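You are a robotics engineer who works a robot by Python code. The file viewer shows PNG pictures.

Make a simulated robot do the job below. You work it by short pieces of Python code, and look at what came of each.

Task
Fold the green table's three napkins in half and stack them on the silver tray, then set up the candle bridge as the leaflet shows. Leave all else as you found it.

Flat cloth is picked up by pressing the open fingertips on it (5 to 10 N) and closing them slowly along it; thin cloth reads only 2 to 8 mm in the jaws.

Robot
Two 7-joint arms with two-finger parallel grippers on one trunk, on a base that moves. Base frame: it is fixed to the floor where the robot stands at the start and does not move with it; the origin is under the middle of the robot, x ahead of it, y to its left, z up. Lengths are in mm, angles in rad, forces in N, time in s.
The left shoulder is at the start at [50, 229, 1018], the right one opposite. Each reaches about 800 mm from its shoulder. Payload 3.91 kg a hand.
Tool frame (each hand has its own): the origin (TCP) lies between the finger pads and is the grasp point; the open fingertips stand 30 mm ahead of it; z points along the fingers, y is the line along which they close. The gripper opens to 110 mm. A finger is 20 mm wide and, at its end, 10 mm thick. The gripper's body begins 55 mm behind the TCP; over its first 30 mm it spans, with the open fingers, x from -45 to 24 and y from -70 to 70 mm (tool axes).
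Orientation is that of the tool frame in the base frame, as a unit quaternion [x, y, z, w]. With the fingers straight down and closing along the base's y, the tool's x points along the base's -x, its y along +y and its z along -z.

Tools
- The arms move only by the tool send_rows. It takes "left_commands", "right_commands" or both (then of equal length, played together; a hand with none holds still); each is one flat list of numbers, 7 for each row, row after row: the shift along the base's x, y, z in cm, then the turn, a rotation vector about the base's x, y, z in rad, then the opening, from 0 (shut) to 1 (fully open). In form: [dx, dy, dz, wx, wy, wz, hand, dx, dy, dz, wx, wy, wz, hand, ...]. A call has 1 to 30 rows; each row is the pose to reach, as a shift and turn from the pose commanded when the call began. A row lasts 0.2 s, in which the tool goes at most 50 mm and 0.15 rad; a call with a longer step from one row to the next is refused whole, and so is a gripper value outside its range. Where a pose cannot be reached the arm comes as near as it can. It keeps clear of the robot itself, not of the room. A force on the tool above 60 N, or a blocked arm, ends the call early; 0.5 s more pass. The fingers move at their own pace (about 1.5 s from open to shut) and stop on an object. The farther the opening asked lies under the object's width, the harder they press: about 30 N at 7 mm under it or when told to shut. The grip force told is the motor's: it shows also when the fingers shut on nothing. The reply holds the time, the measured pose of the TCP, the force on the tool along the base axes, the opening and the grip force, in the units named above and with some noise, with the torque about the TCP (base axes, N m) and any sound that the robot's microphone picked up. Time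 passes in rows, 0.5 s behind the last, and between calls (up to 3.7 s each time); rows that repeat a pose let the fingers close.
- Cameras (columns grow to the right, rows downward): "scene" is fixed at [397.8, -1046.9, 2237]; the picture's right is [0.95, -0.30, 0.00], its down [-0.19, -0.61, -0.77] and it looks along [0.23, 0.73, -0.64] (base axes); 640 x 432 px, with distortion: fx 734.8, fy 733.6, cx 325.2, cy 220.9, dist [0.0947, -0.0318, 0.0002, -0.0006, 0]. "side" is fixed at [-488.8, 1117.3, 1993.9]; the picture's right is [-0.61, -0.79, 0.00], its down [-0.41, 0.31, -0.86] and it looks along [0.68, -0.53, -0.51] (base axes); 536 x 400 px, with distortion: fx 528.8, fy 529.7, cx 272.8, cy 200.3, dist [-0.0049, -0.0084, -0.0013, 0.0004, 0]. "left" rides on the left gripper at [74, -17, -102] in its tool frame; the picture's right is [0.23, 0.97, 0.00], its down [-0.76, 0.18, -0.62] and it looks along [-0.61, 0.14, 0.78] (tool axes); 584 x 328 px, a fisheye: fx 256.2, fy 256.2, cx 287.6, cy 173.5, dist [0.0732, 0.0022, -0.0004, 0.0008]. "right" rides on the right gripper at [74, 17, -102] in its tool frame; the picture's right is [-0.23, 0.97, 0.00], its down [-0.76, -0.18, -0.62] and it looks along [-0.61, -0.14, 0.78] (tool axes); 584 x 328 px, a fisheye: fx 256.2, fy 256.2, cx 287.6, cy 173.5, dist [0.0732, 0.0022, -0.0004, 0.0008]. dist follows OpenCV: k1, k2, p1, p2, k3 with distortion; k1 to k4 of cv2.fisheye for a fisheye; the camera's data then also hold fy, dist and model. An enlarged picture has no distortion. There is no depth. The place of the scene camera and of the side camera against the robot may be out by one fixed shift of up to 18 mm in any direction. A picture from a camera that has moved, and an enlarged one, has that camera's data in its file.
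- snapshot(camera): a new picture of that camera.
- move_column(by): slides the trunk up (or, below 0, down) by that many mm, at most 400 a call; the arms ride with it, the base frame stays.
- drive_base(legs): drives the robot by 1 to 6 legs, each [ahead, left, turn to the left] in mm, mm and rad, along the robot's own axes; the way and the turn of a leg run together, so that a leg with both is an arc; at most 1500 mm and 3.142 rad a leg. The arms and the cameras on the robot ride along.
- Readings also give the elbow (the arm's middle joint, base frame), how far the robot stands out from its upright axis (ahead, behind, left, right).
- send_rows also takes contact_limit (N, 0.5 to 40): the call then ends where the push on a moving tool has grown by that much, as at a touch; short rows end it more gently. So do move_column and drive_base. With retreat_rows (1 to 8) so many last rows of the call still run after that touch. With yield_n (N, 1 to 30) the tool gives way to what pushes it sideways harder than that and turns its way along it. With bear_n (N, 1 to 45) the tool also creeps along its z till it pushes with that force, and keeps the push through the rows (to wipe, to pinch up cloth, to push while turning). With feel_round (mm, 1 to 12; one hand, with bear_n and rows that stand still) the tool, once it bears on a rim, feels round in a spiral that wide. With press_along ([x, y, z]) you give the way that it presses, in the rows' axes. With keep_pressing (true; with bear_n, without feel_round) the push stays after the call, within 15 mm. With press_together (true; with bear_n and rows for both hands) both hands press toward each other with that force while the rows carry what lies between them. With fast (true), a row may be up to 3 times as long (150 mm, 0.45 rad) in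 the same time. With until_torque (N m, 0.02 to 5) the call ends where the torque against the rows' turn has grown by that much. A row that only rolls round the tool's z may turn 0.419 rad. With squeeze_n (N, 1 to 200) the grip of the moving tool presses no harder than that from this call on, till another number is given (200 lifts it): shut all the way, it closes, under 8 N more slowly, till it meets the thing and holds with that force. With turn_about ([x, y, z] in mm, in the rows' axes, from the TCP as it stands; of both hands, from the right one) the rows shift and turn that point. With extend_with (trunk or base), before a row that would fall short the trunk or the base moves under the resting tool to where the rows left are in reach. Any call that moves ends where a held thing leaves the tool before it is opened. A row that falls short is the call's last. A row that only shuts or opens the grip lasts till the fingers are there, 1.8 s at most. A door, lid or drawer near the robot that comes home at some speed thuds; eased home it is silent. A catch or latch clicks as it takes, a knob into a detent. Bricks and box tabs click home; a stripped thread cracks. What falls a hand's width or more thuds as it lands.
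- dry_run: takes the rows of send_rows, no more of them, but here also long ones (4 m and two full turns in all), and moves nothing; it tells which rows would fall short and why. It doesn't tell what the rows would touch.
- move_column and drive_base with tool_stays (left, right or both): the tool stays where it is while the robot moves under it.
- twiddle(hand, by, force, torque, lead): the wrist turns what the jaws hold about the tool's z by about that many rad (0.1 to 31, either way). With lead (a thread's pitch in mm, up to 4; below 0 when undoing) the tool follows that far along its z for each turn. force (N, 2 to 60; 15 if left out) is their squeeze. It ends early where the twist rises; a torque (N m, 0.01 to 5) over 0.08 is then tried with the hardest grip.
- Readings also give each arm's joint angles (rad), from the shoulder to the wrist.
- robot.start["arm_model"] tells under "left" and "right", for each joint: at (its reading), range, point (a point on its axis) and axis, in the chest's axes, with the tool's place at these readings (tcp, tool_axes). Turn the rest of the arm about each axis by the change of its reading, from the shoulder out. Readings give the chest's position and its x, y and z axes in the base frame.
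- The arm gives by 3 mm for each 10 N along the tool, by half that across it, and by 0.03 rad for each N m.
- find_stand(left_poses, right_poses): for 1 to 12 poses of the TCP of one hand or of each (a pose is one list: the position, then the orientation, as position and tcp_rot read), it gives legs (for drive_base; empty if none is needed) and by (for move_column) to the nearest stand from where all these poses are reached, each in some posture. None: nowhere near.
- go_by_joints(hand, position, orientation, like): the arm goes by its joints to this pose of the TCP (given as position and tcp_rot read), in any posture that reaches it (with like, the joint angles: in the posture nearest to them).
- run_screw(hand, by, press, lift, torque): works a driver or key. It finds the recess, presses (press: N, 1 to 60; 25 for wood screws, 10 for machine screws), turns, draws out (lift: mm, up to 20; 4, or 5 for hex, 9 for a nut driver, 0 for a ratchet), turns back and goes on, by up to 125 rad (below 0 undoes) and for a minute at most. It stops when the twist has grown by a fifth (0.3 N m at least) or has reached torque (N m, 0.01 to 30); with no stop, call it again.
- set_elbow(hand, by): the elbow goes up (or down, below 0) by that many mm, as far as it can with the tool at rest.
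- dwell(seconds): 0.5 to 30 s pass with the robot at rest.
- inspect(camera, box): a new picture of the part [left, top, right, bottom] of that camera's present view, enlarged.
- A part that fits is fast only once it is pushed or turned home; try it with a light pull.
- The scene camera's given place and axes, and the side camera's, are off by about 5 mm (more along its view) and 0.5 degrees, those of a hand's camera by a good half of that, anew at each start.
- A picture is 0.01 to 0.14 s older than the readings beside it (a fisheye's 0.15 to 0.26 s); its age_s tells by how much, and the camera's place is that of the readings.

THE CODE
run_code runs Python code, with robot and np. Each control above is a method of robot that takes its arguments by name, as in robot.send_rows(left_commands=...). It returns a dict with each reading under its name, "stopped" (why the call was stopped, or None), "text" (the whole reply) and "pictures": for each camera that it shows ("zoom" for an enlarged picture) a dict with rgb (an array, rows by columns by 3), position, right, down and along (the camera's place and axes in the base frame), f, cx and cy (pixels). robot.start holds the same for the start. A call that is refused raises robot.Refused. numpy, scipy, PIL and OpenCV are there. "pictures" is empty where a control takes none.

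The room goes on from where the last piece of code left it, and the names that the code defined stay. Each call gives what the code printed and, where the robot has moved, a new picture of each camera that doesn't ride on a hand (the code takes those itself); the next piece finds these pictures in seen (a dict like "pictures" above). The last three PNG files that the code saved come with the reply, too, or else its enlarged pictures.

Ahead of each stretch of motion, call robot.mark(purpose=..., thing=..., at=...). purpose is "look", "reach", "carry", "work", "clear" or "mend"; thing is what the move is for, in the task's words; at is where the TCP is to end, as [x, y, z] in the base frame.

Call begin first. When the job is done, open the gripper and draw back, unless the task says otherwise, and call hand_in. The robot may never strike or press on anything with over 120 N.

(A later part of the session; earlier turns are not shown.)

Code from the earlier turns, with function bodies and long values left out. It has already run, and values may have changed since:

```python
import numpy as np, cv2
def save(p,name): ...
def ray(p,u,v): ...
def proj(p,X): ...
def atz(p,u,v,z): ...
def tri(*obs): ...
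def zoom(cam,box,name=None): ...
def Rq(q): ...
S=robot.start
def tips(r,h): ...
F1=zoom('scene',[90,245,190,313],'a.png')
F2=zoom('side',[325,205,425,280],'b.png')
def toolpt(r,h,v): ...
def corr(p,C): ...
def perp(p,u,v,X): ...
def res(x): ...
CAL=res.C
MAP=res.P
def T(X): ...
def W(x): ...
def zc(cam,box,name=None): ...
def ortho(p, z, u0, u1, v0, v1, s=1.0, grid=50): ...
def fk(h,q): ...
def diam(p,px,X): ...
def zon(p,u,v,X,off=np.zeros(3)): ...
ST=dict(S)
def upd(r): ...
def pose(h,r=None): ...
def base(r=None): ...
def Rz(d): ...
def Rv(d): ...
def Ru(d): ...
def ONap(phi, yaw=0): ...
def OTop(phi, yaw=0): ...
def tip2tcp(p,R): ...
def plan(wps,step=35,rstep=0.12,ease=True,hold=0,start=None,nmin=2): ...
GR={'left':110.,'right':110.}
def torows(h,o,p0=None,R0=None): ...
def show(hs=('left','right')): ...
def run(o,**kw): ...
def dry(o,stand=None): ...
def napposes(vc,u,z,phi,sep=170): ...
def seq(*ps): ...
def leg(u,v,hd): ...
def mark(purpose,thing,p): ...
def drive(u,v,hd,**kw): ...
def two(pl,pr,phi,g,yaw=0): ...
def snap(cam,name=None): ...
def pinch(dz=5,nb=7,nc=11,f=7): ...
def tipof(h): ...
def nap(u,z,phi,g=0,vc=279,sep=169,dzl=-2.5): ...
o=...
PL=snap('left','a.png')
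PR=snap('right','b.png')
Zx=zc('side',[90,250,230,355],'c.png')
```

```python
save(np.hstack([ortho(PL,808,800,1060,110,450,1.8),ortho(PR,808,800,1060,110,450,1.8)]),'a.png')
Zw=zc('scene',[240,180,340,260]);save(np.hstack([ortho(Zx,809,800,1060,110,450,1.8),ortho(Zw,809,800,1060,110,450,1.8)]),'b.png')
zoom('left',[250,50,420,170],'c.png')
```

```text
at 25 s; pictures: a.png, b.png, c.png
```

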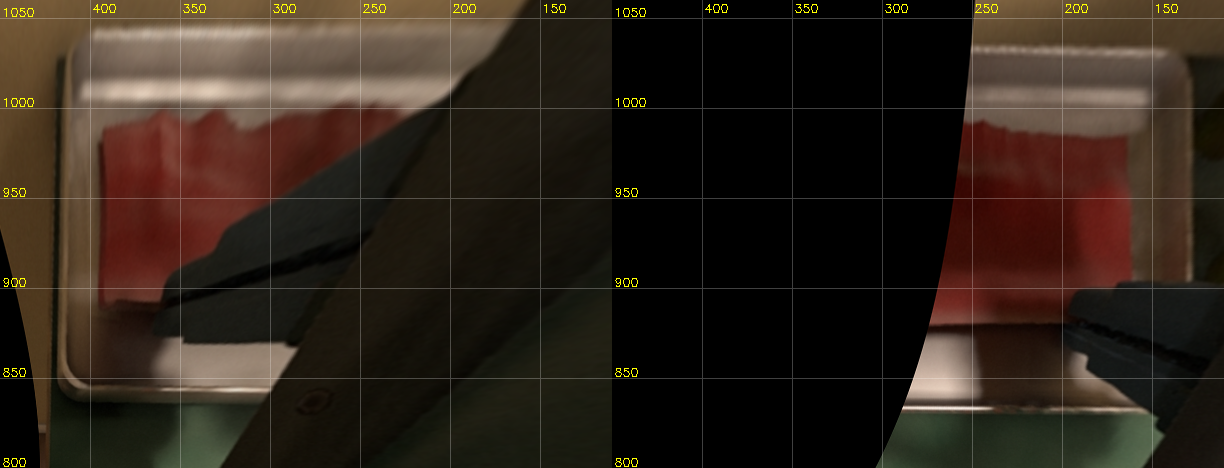

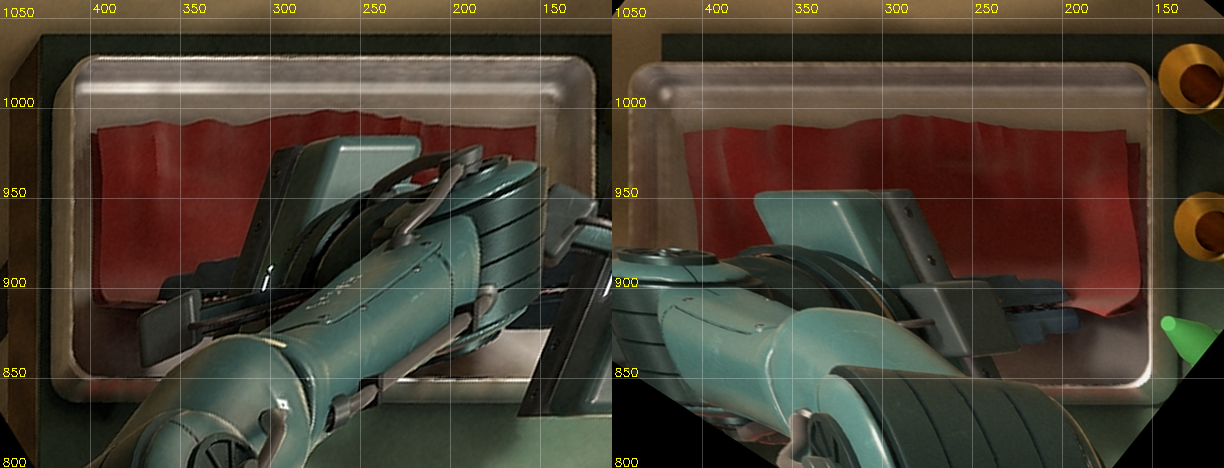

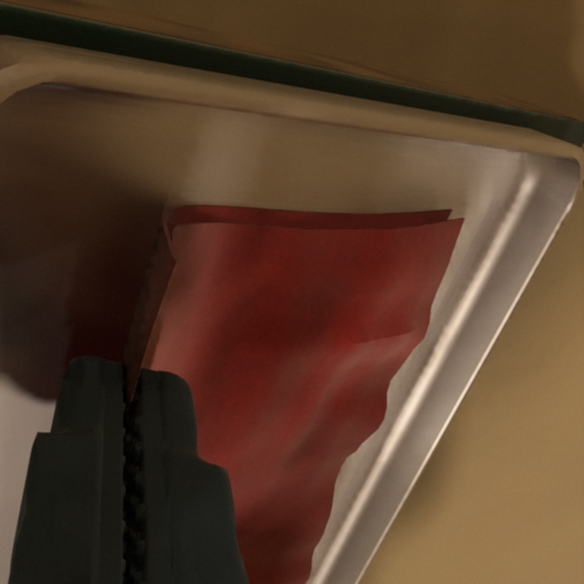

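```python
def release(g=18,nh=3):
    o={};st={}
    for h in('left','right'):
        p,R=pose(h);o[h]=[(p+[0,0,1],R,g)]*nh;st[h]=o[h][-1]
    return o,st
def cat(a,b): return {h:a[h]+b[h] for h in a}
o1,st=release()
o=cat(o1,plan(seq(nap(860,848,35,20,sep=167),nap(800,900,25,34,vc=262,sep=170)),step=18,start=st))
print(len(o['left']),dry(o)['text'])
mark('clear','red napkin',[787,347,925])
r=run(o);show()
PL=snap('left','a.png');PR=snap('right','b.png')
Zx=zc('side',[90,250,230,355]);Zw=zc('scene',[225,175,345,265],'c.png')
```

```text
11 every row is in reach
  > left joints allow a turn about the tool's z of: [2.443, -3.491]
  > right joints allow a turn about the tool's z of: [3.491, -2.793]
left tcp [787.4 347.1 925.4] tip [800.1 347.2 898.2] z [0.423, 0.003, -0.906] w 33.8 gf 0.0 F [ 0.2  0.2 -0.3] elb [ 530.   587.7 1126. ] q [2.093, 0.798, -1.969, 1.89, 1.518, -1.234, -0.48]
right tcp [787.6 176.3 927.5] tip [800.2 176.4 900.3] z [0.42, 0.002, -0.907] w 33.4 gf 0.0 F [ 0.1 -0.1  0. ] elb [ 596.2  -93.8 1173. ] q [2.119, 0.106, -1.986, 1.543, -1.435, 1.173, -0.176]
t 27.9 base [280.  149.1   0.1] chest z 1018.2 stopped None
at 28 s; pictures: scene, side, a.png, b.png, c.png
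```

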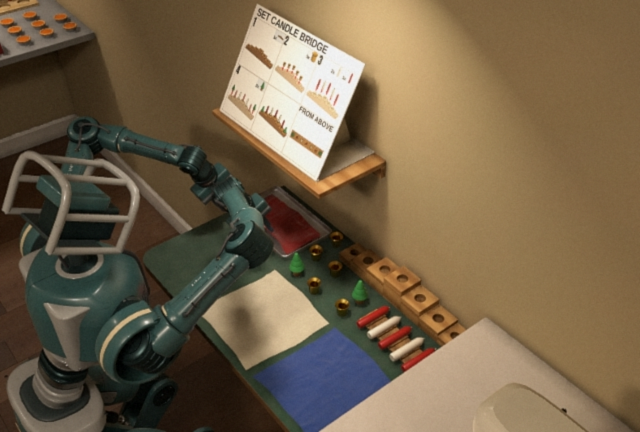

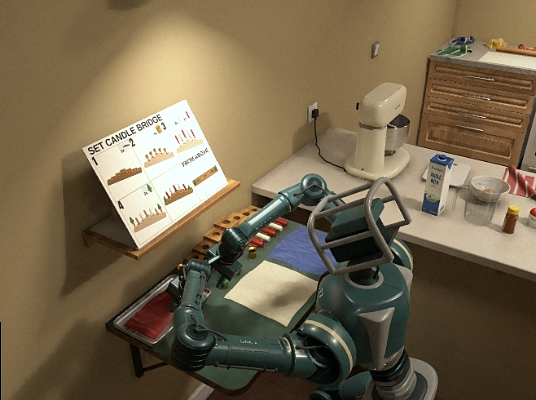

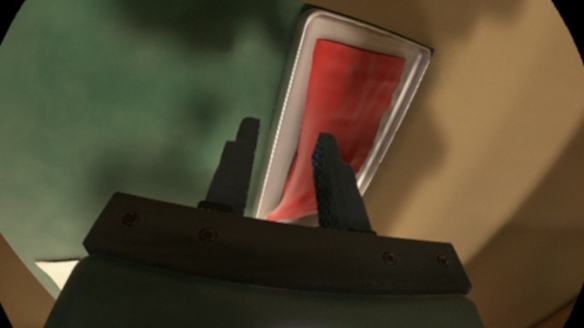

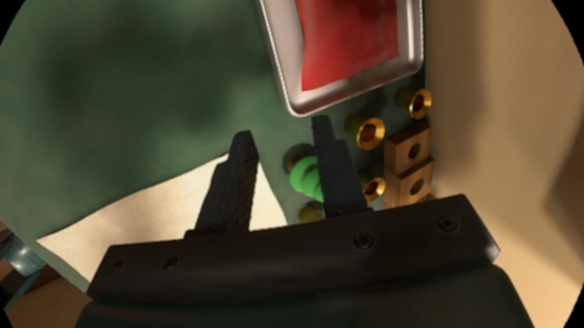

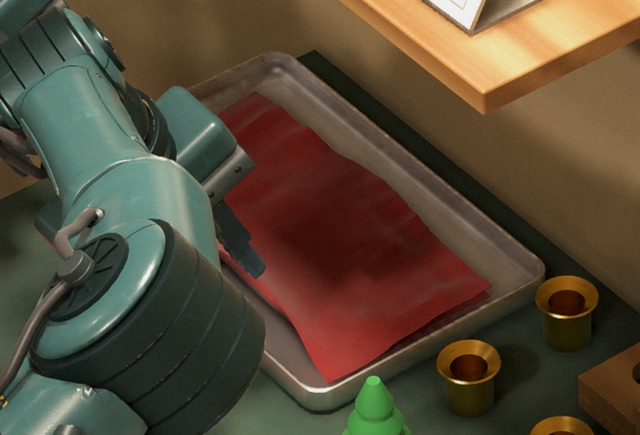

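```python
GL=np.array([672,91,0.]);GRt=np.array([668,-78,0.]);yw=-1.2
o=plan(seq(nap(715,895,10,42,vc=130,sep=170),two(GL+[0,6,850],GRt+[0,6,850],0,46,yw),two(GL+[0,0,814],GRt+[0,0,816],0,46,yw)),step=32,rstep=0.11)
print(len(o['left']),dry(o)['text'])
mark('reach','white napkin',GL+[0,0,844])
r=run(o);show()
PL=snap('left');PR=snap('right')
save(np.hstack([ortho(PL,806,500,850,-170,180,1.6),ortho(PR,806,500,850,-170,180,1.6)]),'a.png')
Zx=zc('side',[90,250,230,355]);Zw=zc('scene',[225,175,345,265],'c.png')
save(np.hstack([ortho(Zx,809,800,1060,110,450,1.8),ortho(Zw,809,800,1060,110,450,1.8)]),'b.png')
```

```text
12 every row is in reach
  > left joints allow a turn about the tool's z of: [2.793, -3.665]
  > right joints allow a turn about the tool's z of: [3.491, -2.443]
left tcp [672.   91.6 843.1] tip [672.   91.6 813.1] z [0.003, -0.001, -1.0] w 45.4 gf 0.1 F [0.2 0.2 0.1] elb [ 623.9  377.8 1109.9] q [1.89, 0.059, -1.868, 1.625, 1.883, -1.288, -0.113]
right tcp [668.  -77.5 845.1] tip [667.9 -77.6 815.1] z [-0.003, -0.002, -1.0] w 45.4 gf 0.0 F [-0.2  0.2 -0.1] elb [ 505.  -315.9 1115.1] q [2.133, 0.92, -2.185, 2.089, -1.349, 1.29, -0.517]
t 30.7 base [280.  149.1   0.1] chest z 1018.2 stopped None
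at 31 s; pictures: scene, side, a.png, c.png, b.png
```

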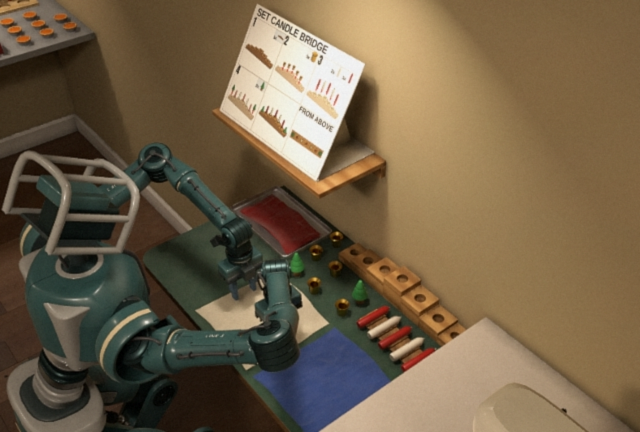

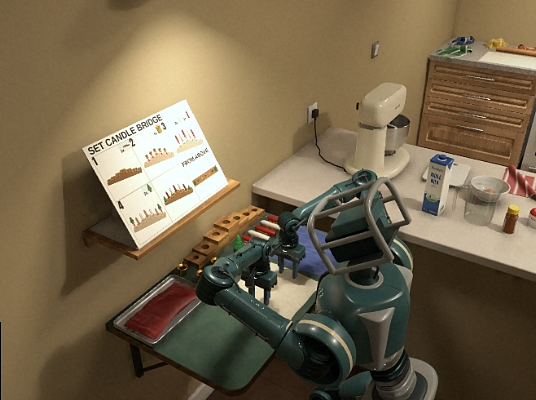

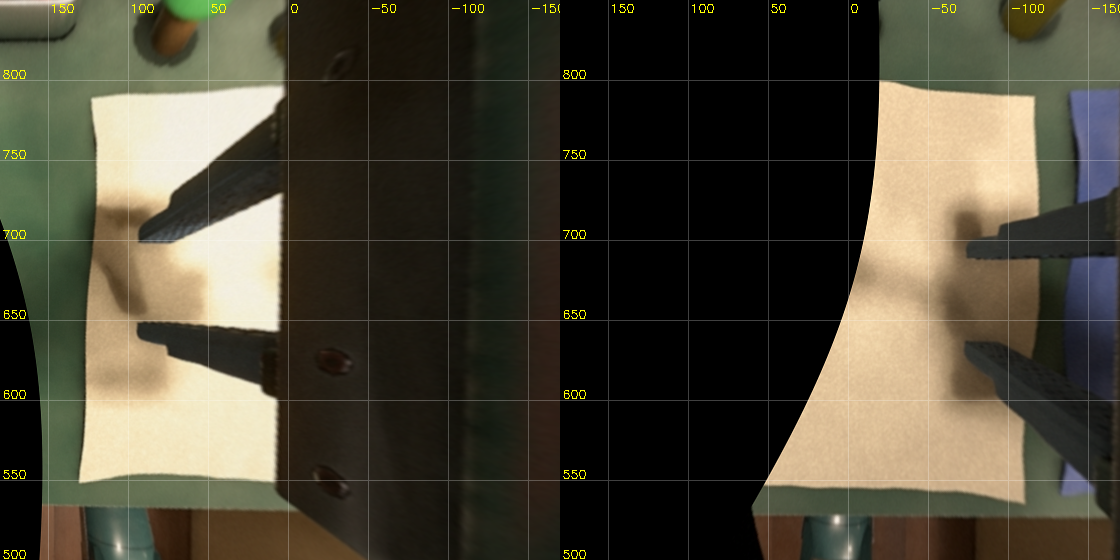

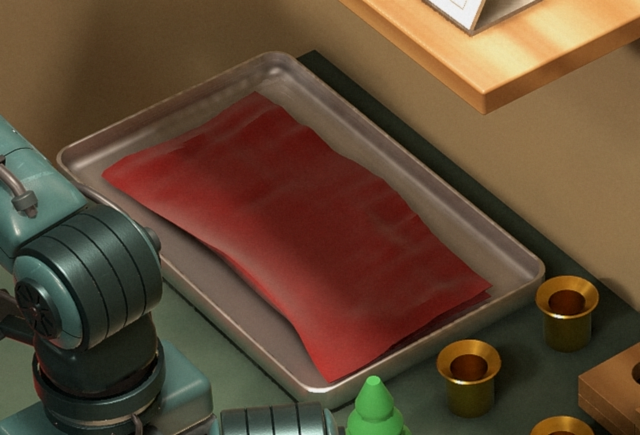

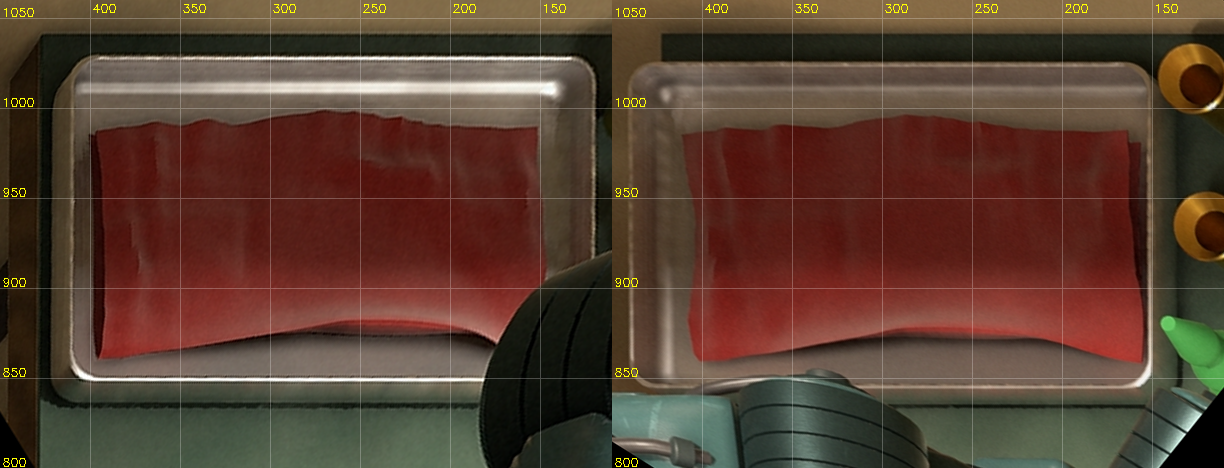

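```python
def pinch(dz=5,nb=5,nc=11,f=7,du={}):
    o={}
    for h in('left','right'):
        p,R=pose(h);p=p+[du.get(h,0),0,0];g=GR[h];L=[(p-[0,0,dz/2],R,g)]+[(p-[0,0,dz],R,g)]*nb
        L+=[(p-[0,0,dz],R,g*(1-(i+1)/nc)) for i in range(nc)]+[(p-[0,0,dz],R,0)]*2
        o[h]=L
    return run(o,bear_n=f)
mark('work','white napkin',GL+[0,0,832])
r=pinch(du={'left':-2});show()
PL=snap('left','a.png');PR=snap('right','b.png')
```

```text
> left joints allow a turn about the tool's z of: [2.793, -3.665]
  > right joints allow a turn about the tool's z of: [3.491, -2.443]
left tcp [669.9  91.1 829.7] tip [670.   90.9 799.7] z [0.003, -0.005, -1.0] w 2.2 gf 11.5 F [0.1 0.8 9. ] elb [ 626.   377.9 1101.2] q [1.861, 0.056, -1.876, 1.632, 1.852, -1.272, -0.105]
right tcp [668.  -77.2 833.7] tip [668.2 -77.2 803.7] z [0.006, -0.001, -1.0] w 2.2 gf 3.7 F [-0.1  1.5  5.1] elb [ 506.8 -316.5 1109.2] q [2.1, 0.923, -2.185, 2.094, -1.386, 1.265, -0.506]
t 39.8 base [280.  149.1   0.1] chest z 1018.2 stopped None
at 40 s; pictures: scene, side, a.png, b.png
```

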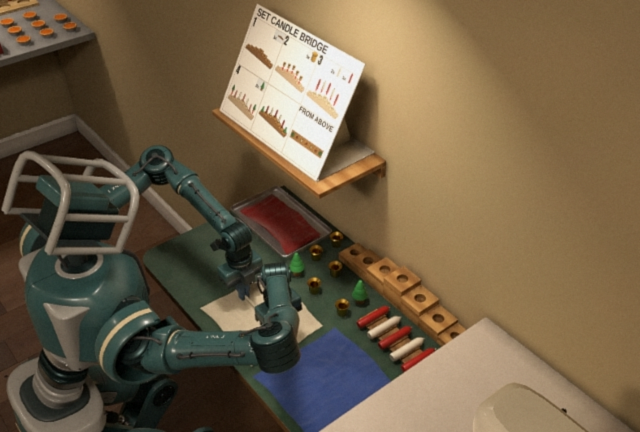

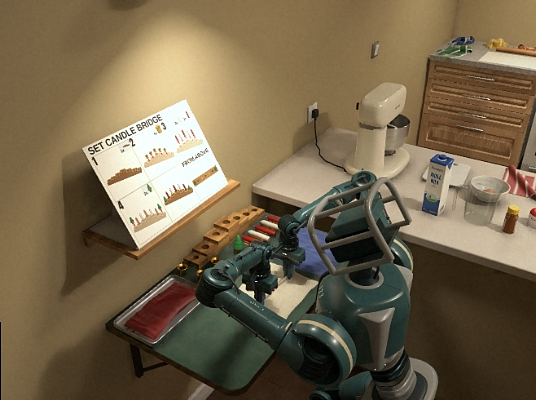

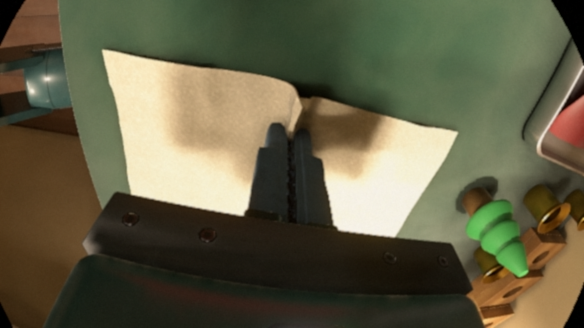

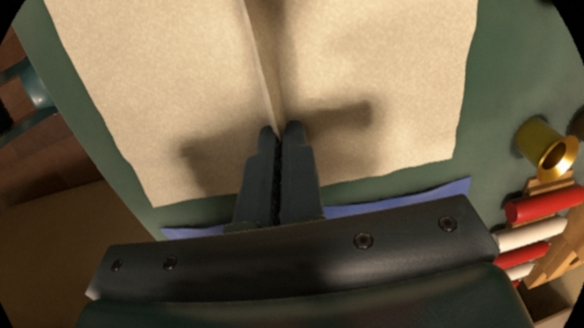

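```python
tl,tr=tipof('left'),tipof('right');print(np.linalg.norm(tl-tr))
sp=166
o=plan(seq(two(tl+[0,0,60],tr+[0,0,60],0,0,yw),two(tl+[3,14,124],tr+[4,15,122],5,0,yw*0.7),nap(700,953,16,vc=125,sep=sp),nap(752,960,32,vc=255,sep=sp),nap(825,963,44,sep=sp),nap(930,961,53,sep=sp),nap(978,941,55,sep=sp)),step=25,rstep=0.1)
print(len(o['left']),dry(o)['text'])
mark('carry','white napkin',[953,362,956])
r=run(o);show()
PL=snap('left','a.png');PR=snap('right','b.png')
Zx=zc('side',[90,250,230,355],'c.png')
```

```text
168.22972404853505
26 every row is in reach
  > left joints allow a turn about the tool's z of: [2.793, -4.887]
  > right joints allow a turn about the tool's z of: [3.665, -2.793]
left tcp [953.5 361.8 952.1] tip [978.1 361.9 934.9] z [0.818, 0.003, -0.575] w 2.2 gf 11.5 F [ 0.3 -2.5 -1.1] elb [ 570.7  554.1 1097.1] q [1.911, 0.66, -1.946, 1.501, 0.99, -0.852, -0.408]
right tcp [953.5 196.4 955. ] tip [977.9 196.5 937.6] z [0.814, 0.002, -0.581] w 2.2 gf 3.4 F [ 0.4  2.5 -0.4] elb [ 612.1  -29.5 1134.1] q [1.993, -0.106, -2.159, 1.051, -1.852, 0.894, -0.148]
t 45.5 base [280.  149.1   0.1] chest z 1018.1 stopped None
at 47 s; pictures: scene, side, a.png, b.png, c.png
```

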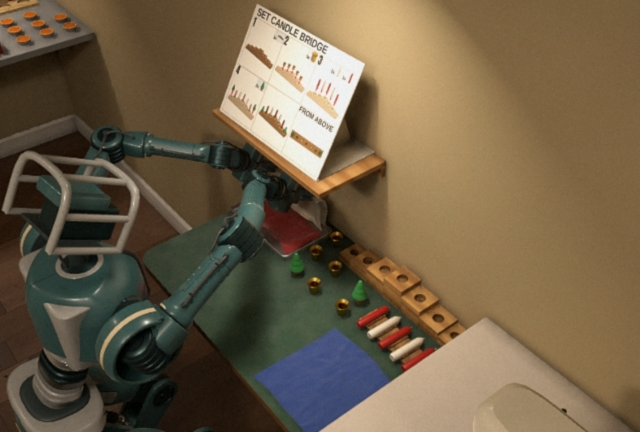

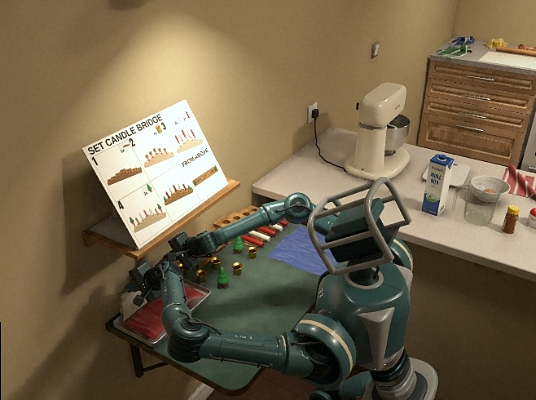

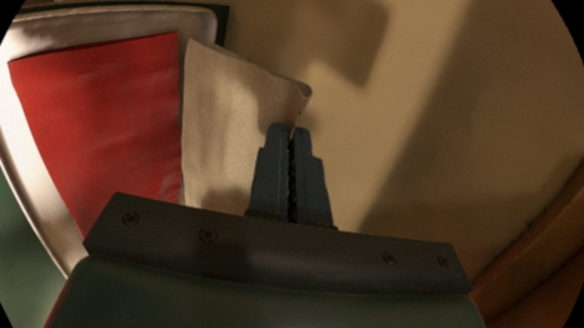

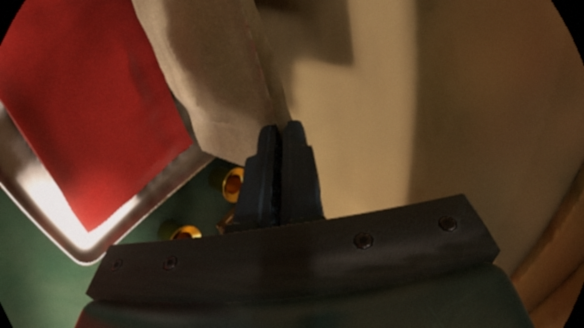

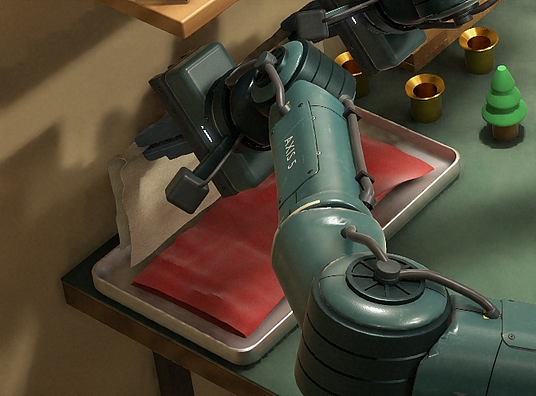

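```python
for a,b in[((189,38),(131,267))]:
    X,e=tri((PL,*a),(Zx,*b));print(T(X),e)
Zw=zc('scene',[275,185,355,260],'b.png')
print(T(atz(PR,203,152,820)),T(atz(PR,203,152,830)))
```

```text
[996.1 388.7 812.7] [0.5, 0.5]
[979.8 158.2 820. ] [975.  163.6 830. ]
at 47 s; pictures: b.png
```

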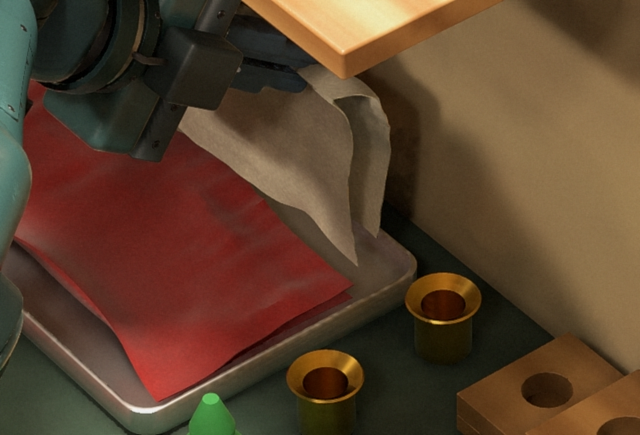

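```python
o=plan(seq(nap(968,939,54,sep=165),nap(955,916,51,sep=165),nap(923,874,45,sep=164),nap(897,844,38,sep=164),nap(882,832,35,sep=164)),step=12,rstep=0.06)
print(len(o['left']),dry(o)['text'])
mark('work','white napkin',[865,361,855])
r=run(o);show()
PL=snap('left');PR=snap('right')
Zx=zc('side',[90,250,230,355])
Zw=zc('scene',[240,180,340,260],'a.png');save(np.hstack([ortho(Zx,816,800,1060,110,450,1.8),ortho(Zw,816,800,1060,110,450,1.8)]),'b.png')
zoom('left',[230,30,420,170],'c.png')
```

```text
14 every row is in reach
  > left joints allow a turn about the tool's z of: [2.618, -3.665]
  > right joints allow a turn about the tool's z of: [3.142, -2.793]
left tcp [864.6 361.2 854.4] tip [881.8 361.2 829.8] z [0.574, -0.0, -0.819] w 2.2 gf 11.5 F [ 0.4 -0.1 -0.4] elb [ 558.   577.  1078.8] q [1.862, 0.75, -1.993, 1.716, 1.192, -0.991, -0.438]
right tcp [864.4 195.9 856.2] tip [881.8 195.8 831.7] z [0.578, -0.003, -0.816] w 2.2 gf 3.5 F [0.2 0.3 0. ] elb [ 619.4  -49.2 1121.1] q [1.944, -0.042, -2.133, 1.311, -1.693, 0.988, -0.113]
t 49.8 base [280.  149.1   0.1] chest z 1018.4 stopped None
at 50 s; pictures: scene, side, a.png, b.png, c.png
```

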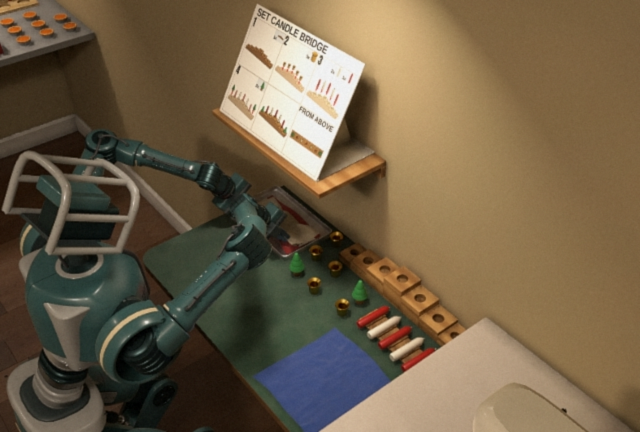

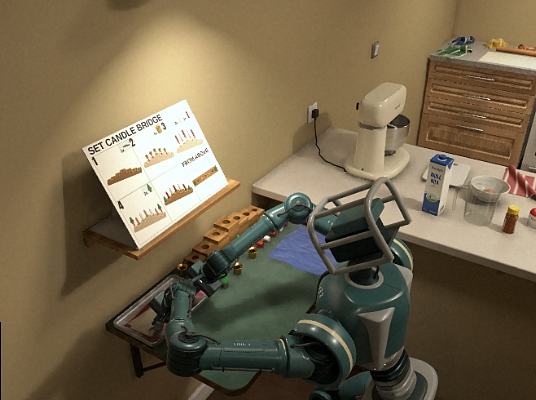

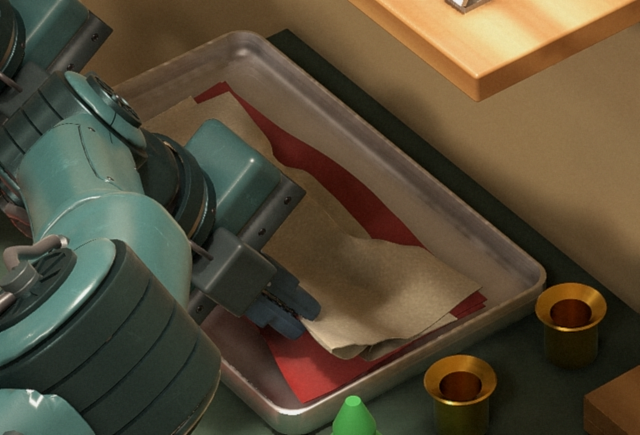

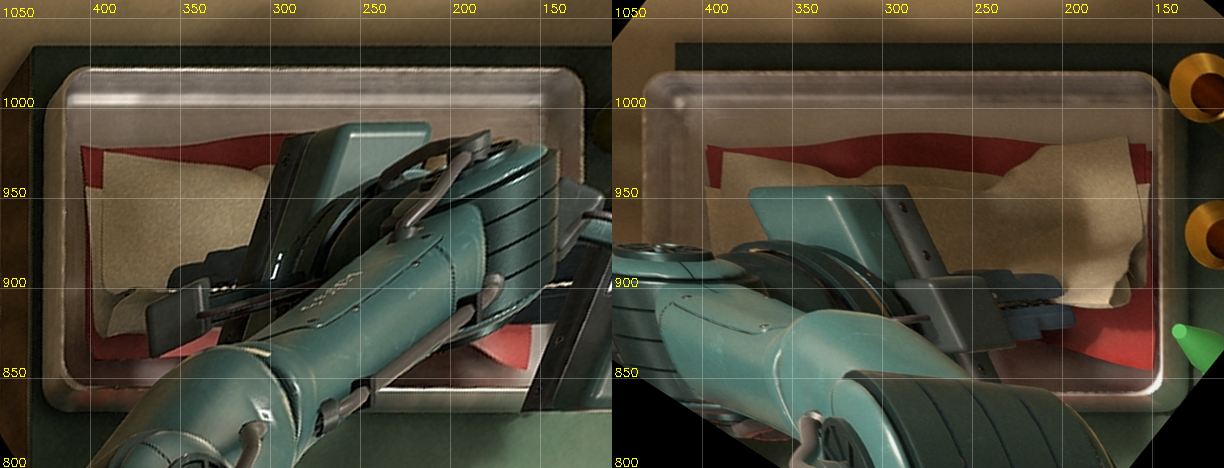

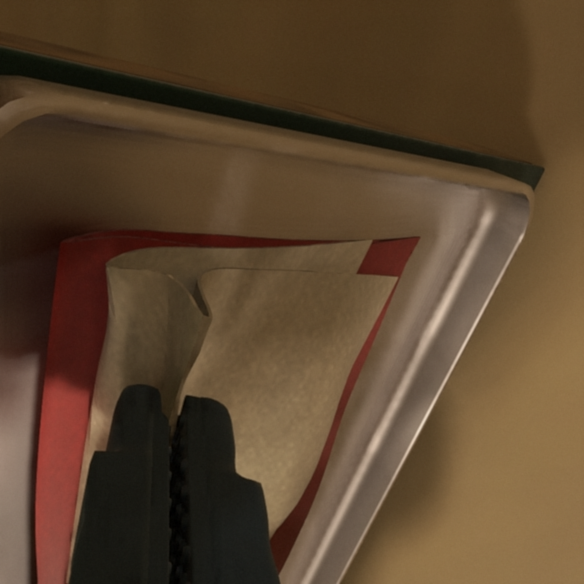

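```python
zoom('right',[220,20,420,190],'a.png')
zc('scene',[270,215,320,260],'b.png')
zc('side',[115,295,185,345],'c.png')
```

```text
at 50 s; pictures: a.png, b.png, c.png
```

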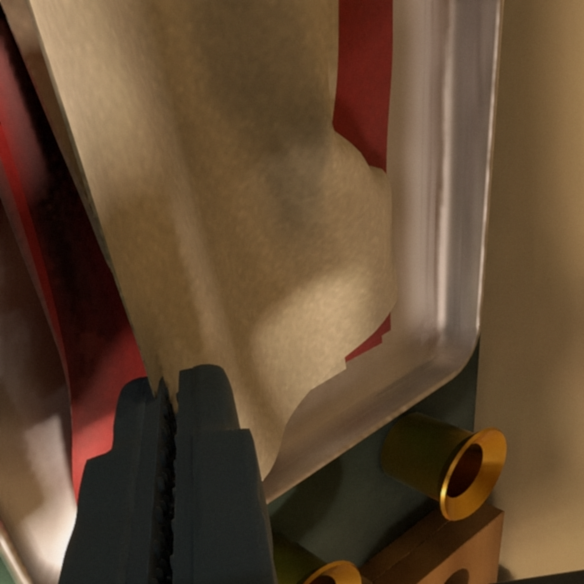

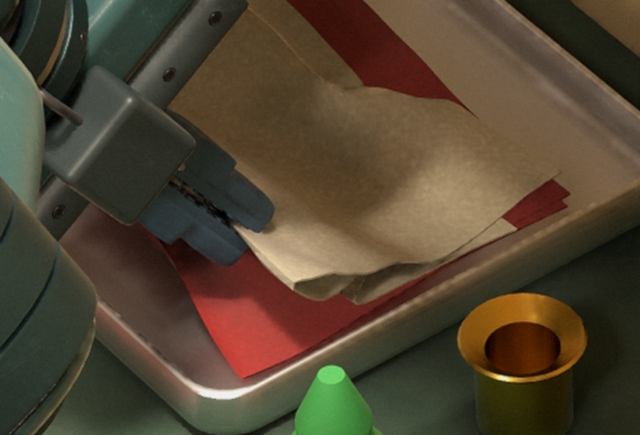

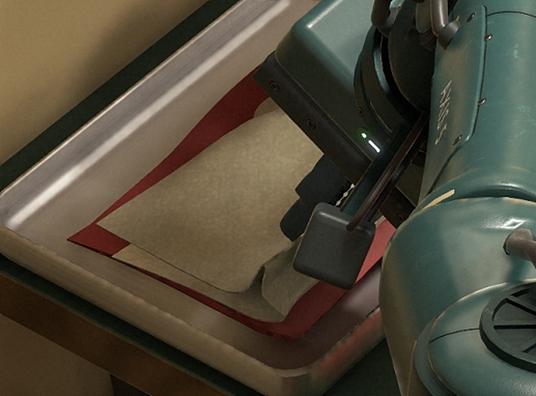

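```python
o=plan(seq(nap(898,872,40,sep=165),nap(935,932,48,sep=166),nap(972,954,55,sep=166),nap(1002,943,57,sep=166)),step=17,rstep=0.07)
print(len(o['left']),dry(o)['text'])
mark('mend','white napkin',[977,362,957])
r=run(o);show()
PL=snap('left','a.png');PR=snap('right')
Zx=zc('side',[90,250,230,355],'c.png');Zw=zc('scene',[275,185,355,260],'b.png')
```

```text
13 every row is in reach
  > left joints allow a turn about the tool's z of: [2.793, -4.887]
  > right joints allow a turn about the tool's z of: [3.665, -2.793]
left tcp [977.2 361.7 956.2] tip [1002.3  361.6  939.6] z [0.834, -0.003, -0.552] w 2.2 gf 11.8 F [ 0.4 -1.5 -0.8] elb [ 580.4  543.  1092. ] q [1.881, 0.614, -1.93, 1.391, 0.997, -0.799, -0.456]
right tcp [977.  196.5 959.4] tip [1002.2  196.6  943.1] z [0.839, 0.003, -0.545] w 2.2 gf 3.4 F [ 0.4  1.8 -0.3] elb [ 615.7  -19.9 1118.9] q [1.943, -0.138, -2.154, 0.927, -1.883, 0.86, -0.195]
t 52.8 base [280.  149.1   0.1] chest z 1018.2 stopped None
at 54 s; pictures: scene, side, a.png, c.png, b.png
```

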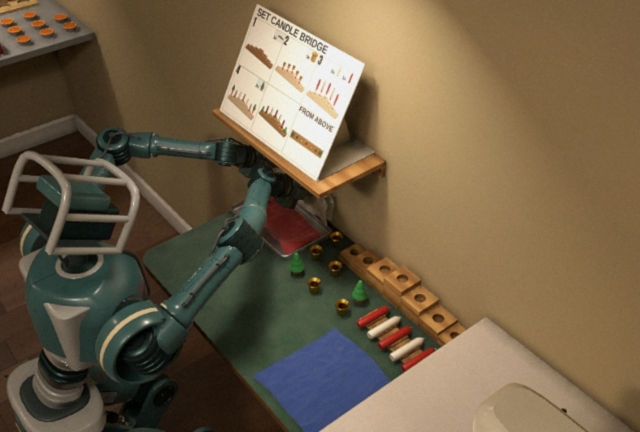

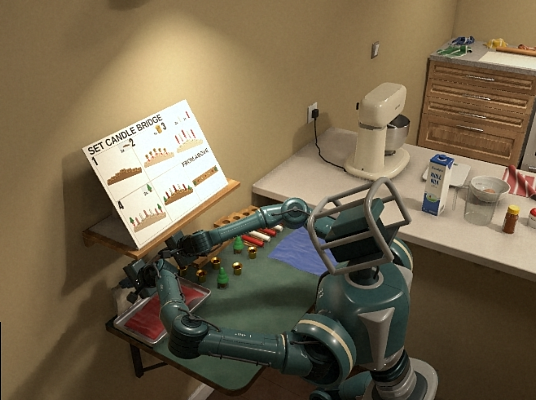

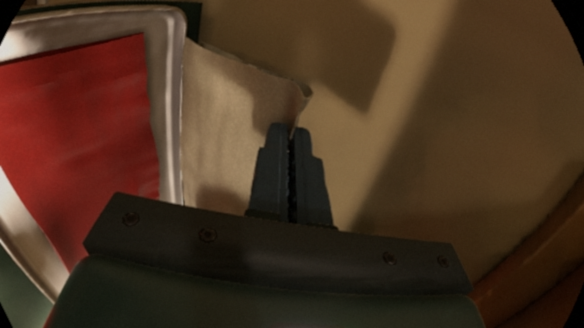

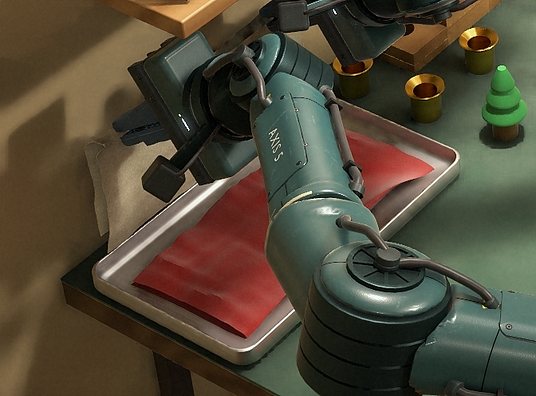

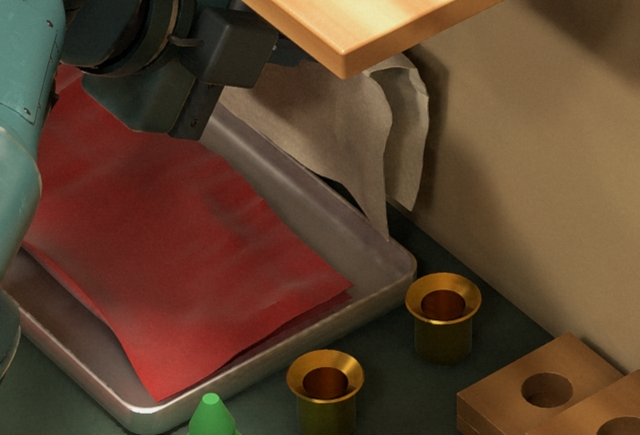

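```python
o=plan(seq(nap(992,925,56,sep=165),nap(962,897,52,sep=165),nap(925,866,45,sep=165),nap(898,843,38,sep=165),nap(879,832,35,sep=165)),step=12,rstep=0.06)
print(len(o['left']),dry(o)['text'])
mark('work','white napkin',[862,361,855])
r=run(o);show()
PL=snap('left');PR=snap('right')
Zx=zc('side',[90,250,230,355])
Zw=zc('scene',[240,180,340,260],'a.png');save(np.hstack([ortho(Zx,816,800,1060,110,450,1.8),ortho(Zw,816,800,1060,110,450,1.8)]),'b.png')
zoom('left',[230,30,420,170],'c.png')
```

```text
15 every row is in reach
  > left joints allow a turn about the tool's z of: [2.618, -3.665]
  > right joints allow a turn about the tool's z of: [3.142, -2.793]
left tcp [861.6 361.7 854.4] tip [879.1 361.8 830. ] z [0.583, 0.002, -0.812] w 2.2 gf 11.0 F [ 0.6 -0.6 -0.9] elb [ 556.6  578.6 1081.1] q [1.874, 0.756, -2.011, 1.74, 1.168, -0.988, -0.415]
right tcp [861.9 195.9 856.7] tip [879.1 195.7 832.1] z [0.574, -0.005, -0.819] w 2.2 gf 3.4 F [-0.1  0.5 -0.2] elb [ 621.4  -53.1 1116.9] q [1.927, -0.028, -2.1, 1.318, -1.716, 1.018, -0.112]
t 57.4 base [280.  149.1   0.1] chest z 1018.2 stopped None
at 57 s; pictures: scene, side, a.png, b.png, c.png
```

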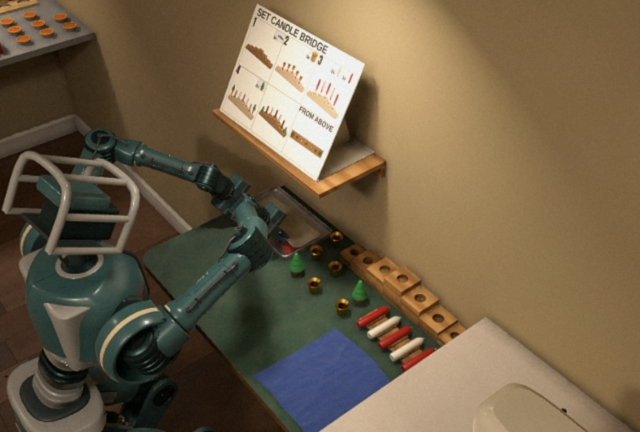

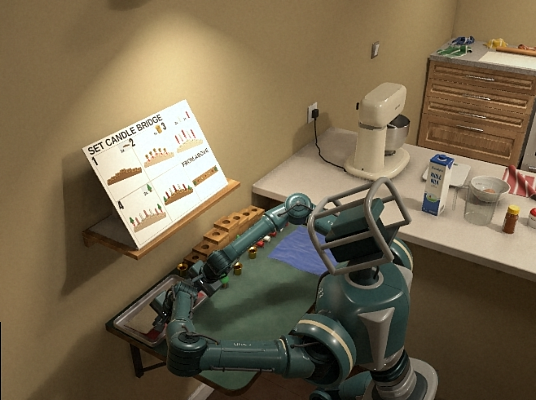

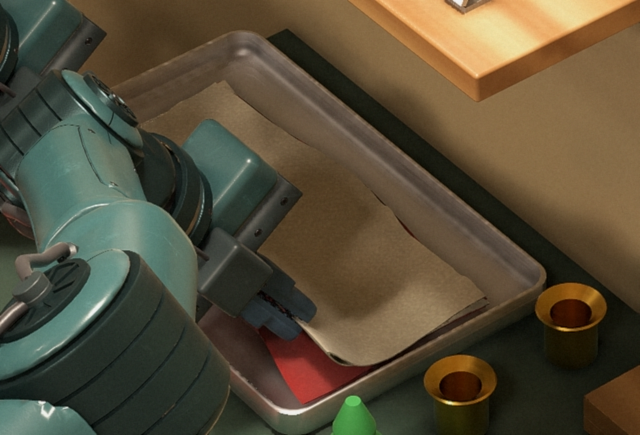

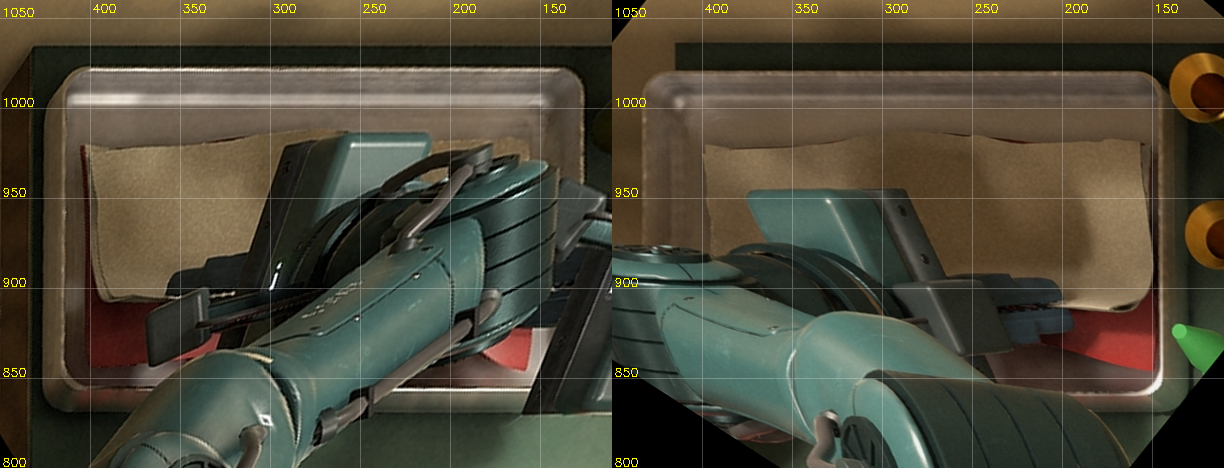

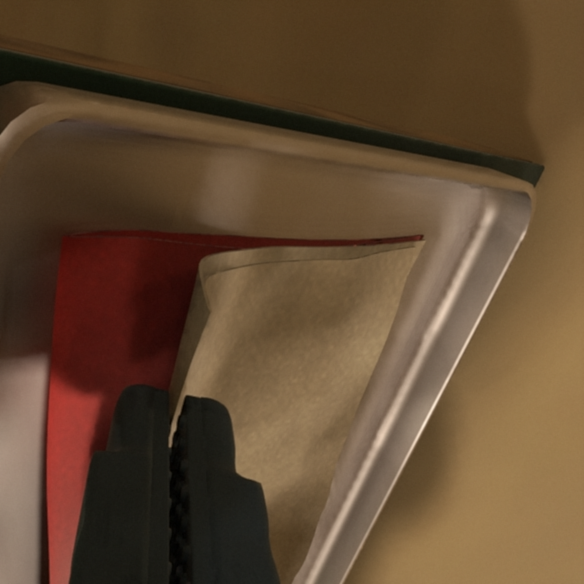

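```python
SB=(280,30,-25)
def via(stand,p,R):  # pose now that becomes (p,R) at that stand
    b=base();Rr=Rz(b[2]-stand[2]);return Rr@(np.array(p,float)-[stand[0],stand[1],0])+[b[0],b[1],0],Rr@R
GL=np.array([669,-183,0.]);GRt=np.array([670,-349,0.]);yw=0
tgt=two(GL+[0,0,925],GRt+[0,0,925],0,46,yw)
print(dry(seq(tgt,two(GL+[0,0,802],GRt+[0,0,802],0,46,yw)),SB)['text'])
fin={h:(*via(SB,tgt[h][0],tgt[h][1]),46) for h in tgt}
o1,st=release()
o=cat(o1,plan(seq(nap(858,858,35,20,sep=167),nap(800,912,25,30,vc=250,sep=170),fin),step=27,start=st))
print(len(o['left']),dry(o)['text'],fin['left'][0],fin['right'][0])
mark('clear','white napkin',fin['left'][0])
r=run(o);show()
Zx=zc('side',[90,250,230,355],'b.png');Zw=zc('scene',[225,175,345,265],'c.png')
Mk=zc('side',[400,130,500,230],'a.png')
```

```text
every row is in reach
18 every row is in reach [722.6 121.2 955. ] [793.9 -28.7 955. ]
  > left joints allow a turn about the tool's z of: [3.142, -3.316]
  > right joints allow a turn about the tool's z of: [4.363, -1.745]
left tcp [722.1 121.2 955. ] tip [722.  121.1 925. ] z [-0.006, -0.003, -1.0] w 44.5 gf 0.1 F [0.2 0.2 0. ] elb [ 606.   398.4 1153.1] q [2.033, 0.126, -1.773, 1.419, 2.053, -1.513, 0.099]
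right tcp [793.1 -28.7 954.6] tip [793.2 -28.6 924.6] z [0.004, 0.002, -1.0] w 45.1 gf 0.1 F [ 0.1 -0.1 -0.5] elb [ 571.8 -232.3 1134. ] q [2.04, 0.579, -1.885, 1.443, -1.182, 1.576, -1.206]
t 61.4 base [280.  149.1   0.1] chest z 1018.0 stopped None
at 61 s; pictures: scene, side, b.png, c.png, a.png
```

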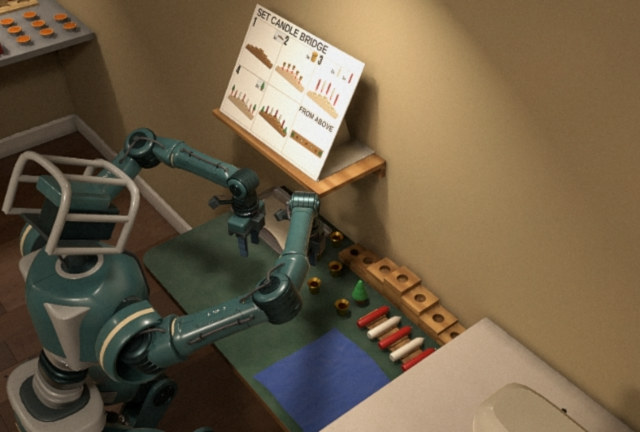

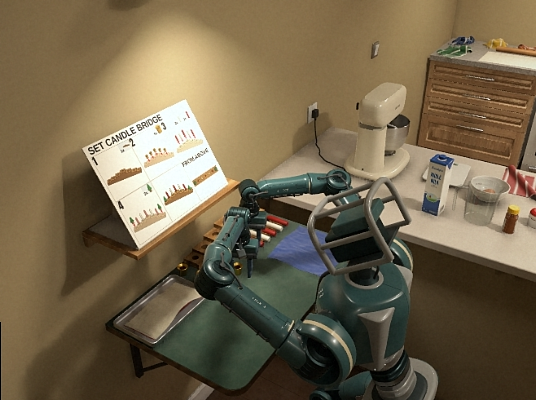

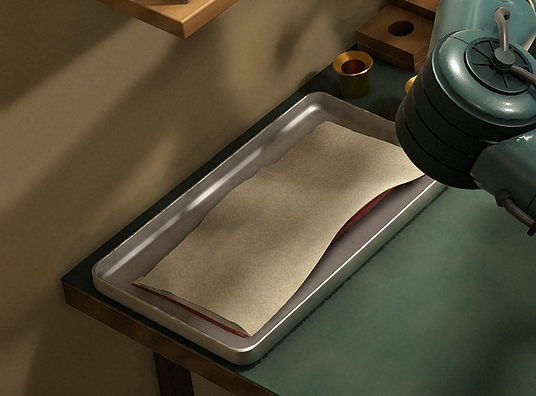

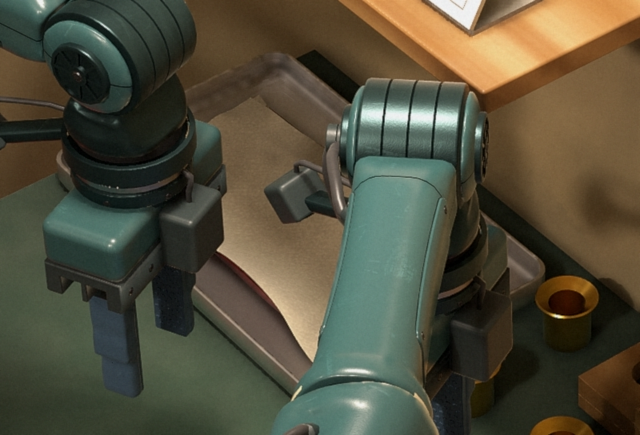

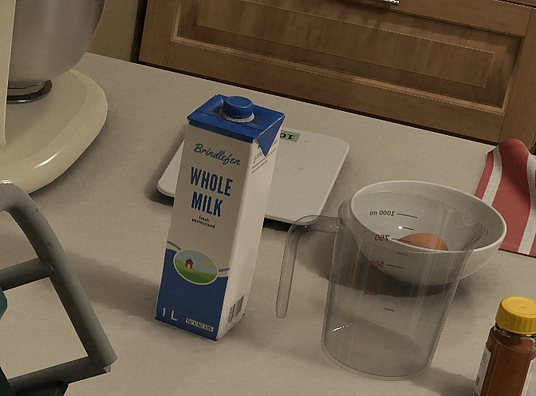

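```python
Wa=zc('scene',[280,165,350,225],'a.png');Wb=zc('side',[215,160,285,215],'b.png')
def joints(h,r=None):
    r=r or ST
    _,_,P=fk(h,r[h+'_joint angles']);A=np.array(r['chest axes']).T
    return T(P@A.T+np.array(r['chest position']))
J=joints('right');print(J)
print(proj(Wa,W(J[5])),proj(Wb,W(J[5])),proj(Wa,MAP['shelfR']),proj(Wb,MAP['shelfR']))
print(diam(Wa,1,W(J[5])),diam(Wb,1,W(J[5])))
PR=snap('right','c.png')
```

```text
[[ 327.8  -15.  1018. ]
 [ 327.9  -79.4 1018. ]
 [ 397.5 -130.2 1053.2]
 [ 571.8 -232.6 1134.5]
 [ 651.6 -176.2 1142.9]
 [ 792.9  -29.1 1144.6]
 [ 793.1  -29.1 1089.6]]
[[245.2 281.8]] [[252.7 223.1]] [[354.6 214.7]] [[199.  160.1]]
0.326401510759184 0.4516799971239101
at 61 s; pictures: a.png, b.png, c.png
```

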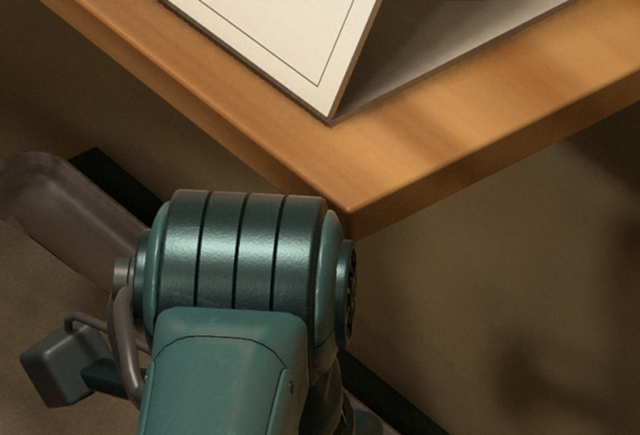

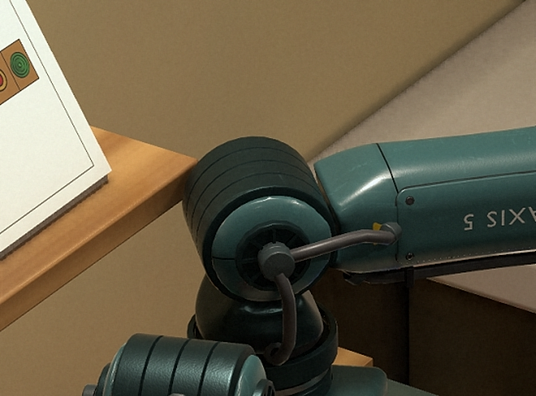

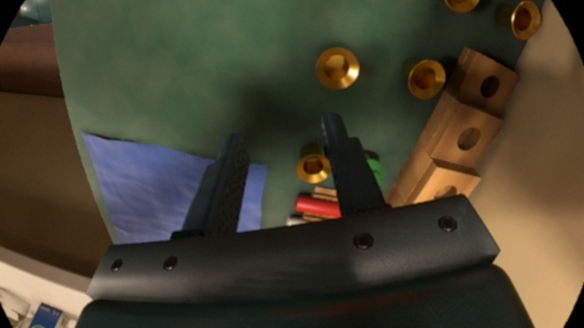

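```python
def boxpts(x,y,z,d=5):
    g=[np.linspace(a,b,max(2,int((b-a)/d)+1)) for a,b in(x,y,z)]
    P=np.stack(np.meshgrid(*g,indexing='ij'),-1).reshape(-1,3)
    m=np.zeros(len(P),bool)
    for i,(a,b) in enumerate((x,y,z)): m|=np.isclose(P[:,i],a)|np.isclose(P[:,i],b)
    return P[m]
def sph(c,r,n=150):
    i=np.arange(n)+.5;ph=np.arccos(1-2*i/n);th=np.pi*(1+5**.5)*i
    return np.array(c)+r*np.stack([np.cos(th)*np.sin(ph),np.sin(th)*np.sin(ph),np.cos(ph)],1)
def handboxes(h,w):
    B=[]
    for s in(-1,1):
        for t,z in((10,(10,30)),(15,(-40,10)),(17,(-58,-40))): B.append(((-10,10),tuple(sorted((s*w/2,s*(w/2+t)))),z))
    B+=[((-22,22),(-58,58),(-76,-57)),((-24,24),(-62,62),(-112,-76)),((-47,-22),(-20,20),(-115,-72))]
    return B
def handpts(h,w):
    s=-1 if h=='left' else 1
    parts={'finger':np.vstack([boxpts(*b,d=4) for b in handboxes(h,w)[:6]]),'body':np.vstack([boxpts(*b,d=7) for b in handboxes(h,w)[6:]]),
      'cam':sph([81,s*18.5,-111],24),'wrist':np.vstack([sph([0,0,-190],42),sph([0,0,-135],40)])}
    return parts
def overlay(p,h,name,r=None):
    r=r or ST;im=np.ascontiguousarray(p['rgb']).copy()
    for (x,y,z) in handboxes(h,r[h+'_gripper_width']):
        C=np.array([[a,b,c] for a in x for b in y for c in z]);uv=proj(p,[toolpt(r,h,c) for c in C])
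        for i in range(8):
            for j in(1,2,4):
                if i^j>i: cv2.line(im,tuple(np.round(uv[i]).astype(int).tolist()),tuple(np.round(uv[i^j]).astype(int).tolist()),(255,255,0),1)
    for k in('cam','wrist'):
        for q in proj(p,[toolpt(r,h,c) for c in handpts(h,0)[k]]): cv2.circle(im,tuple(np.round(q).astype(int).tolist()),1,(255,0,255),-1)
    save(im,name)
Hz=zc('scene',[195,165,325,260]);overlay(Hz,'left','a.png')
overlay(corr(F2,CAL),'right','b.png',S);overlay(corr(F1,CAL),'left','c.png',S)
```

```text
at 61 s; pictures: a.png, b.png, c.png
```

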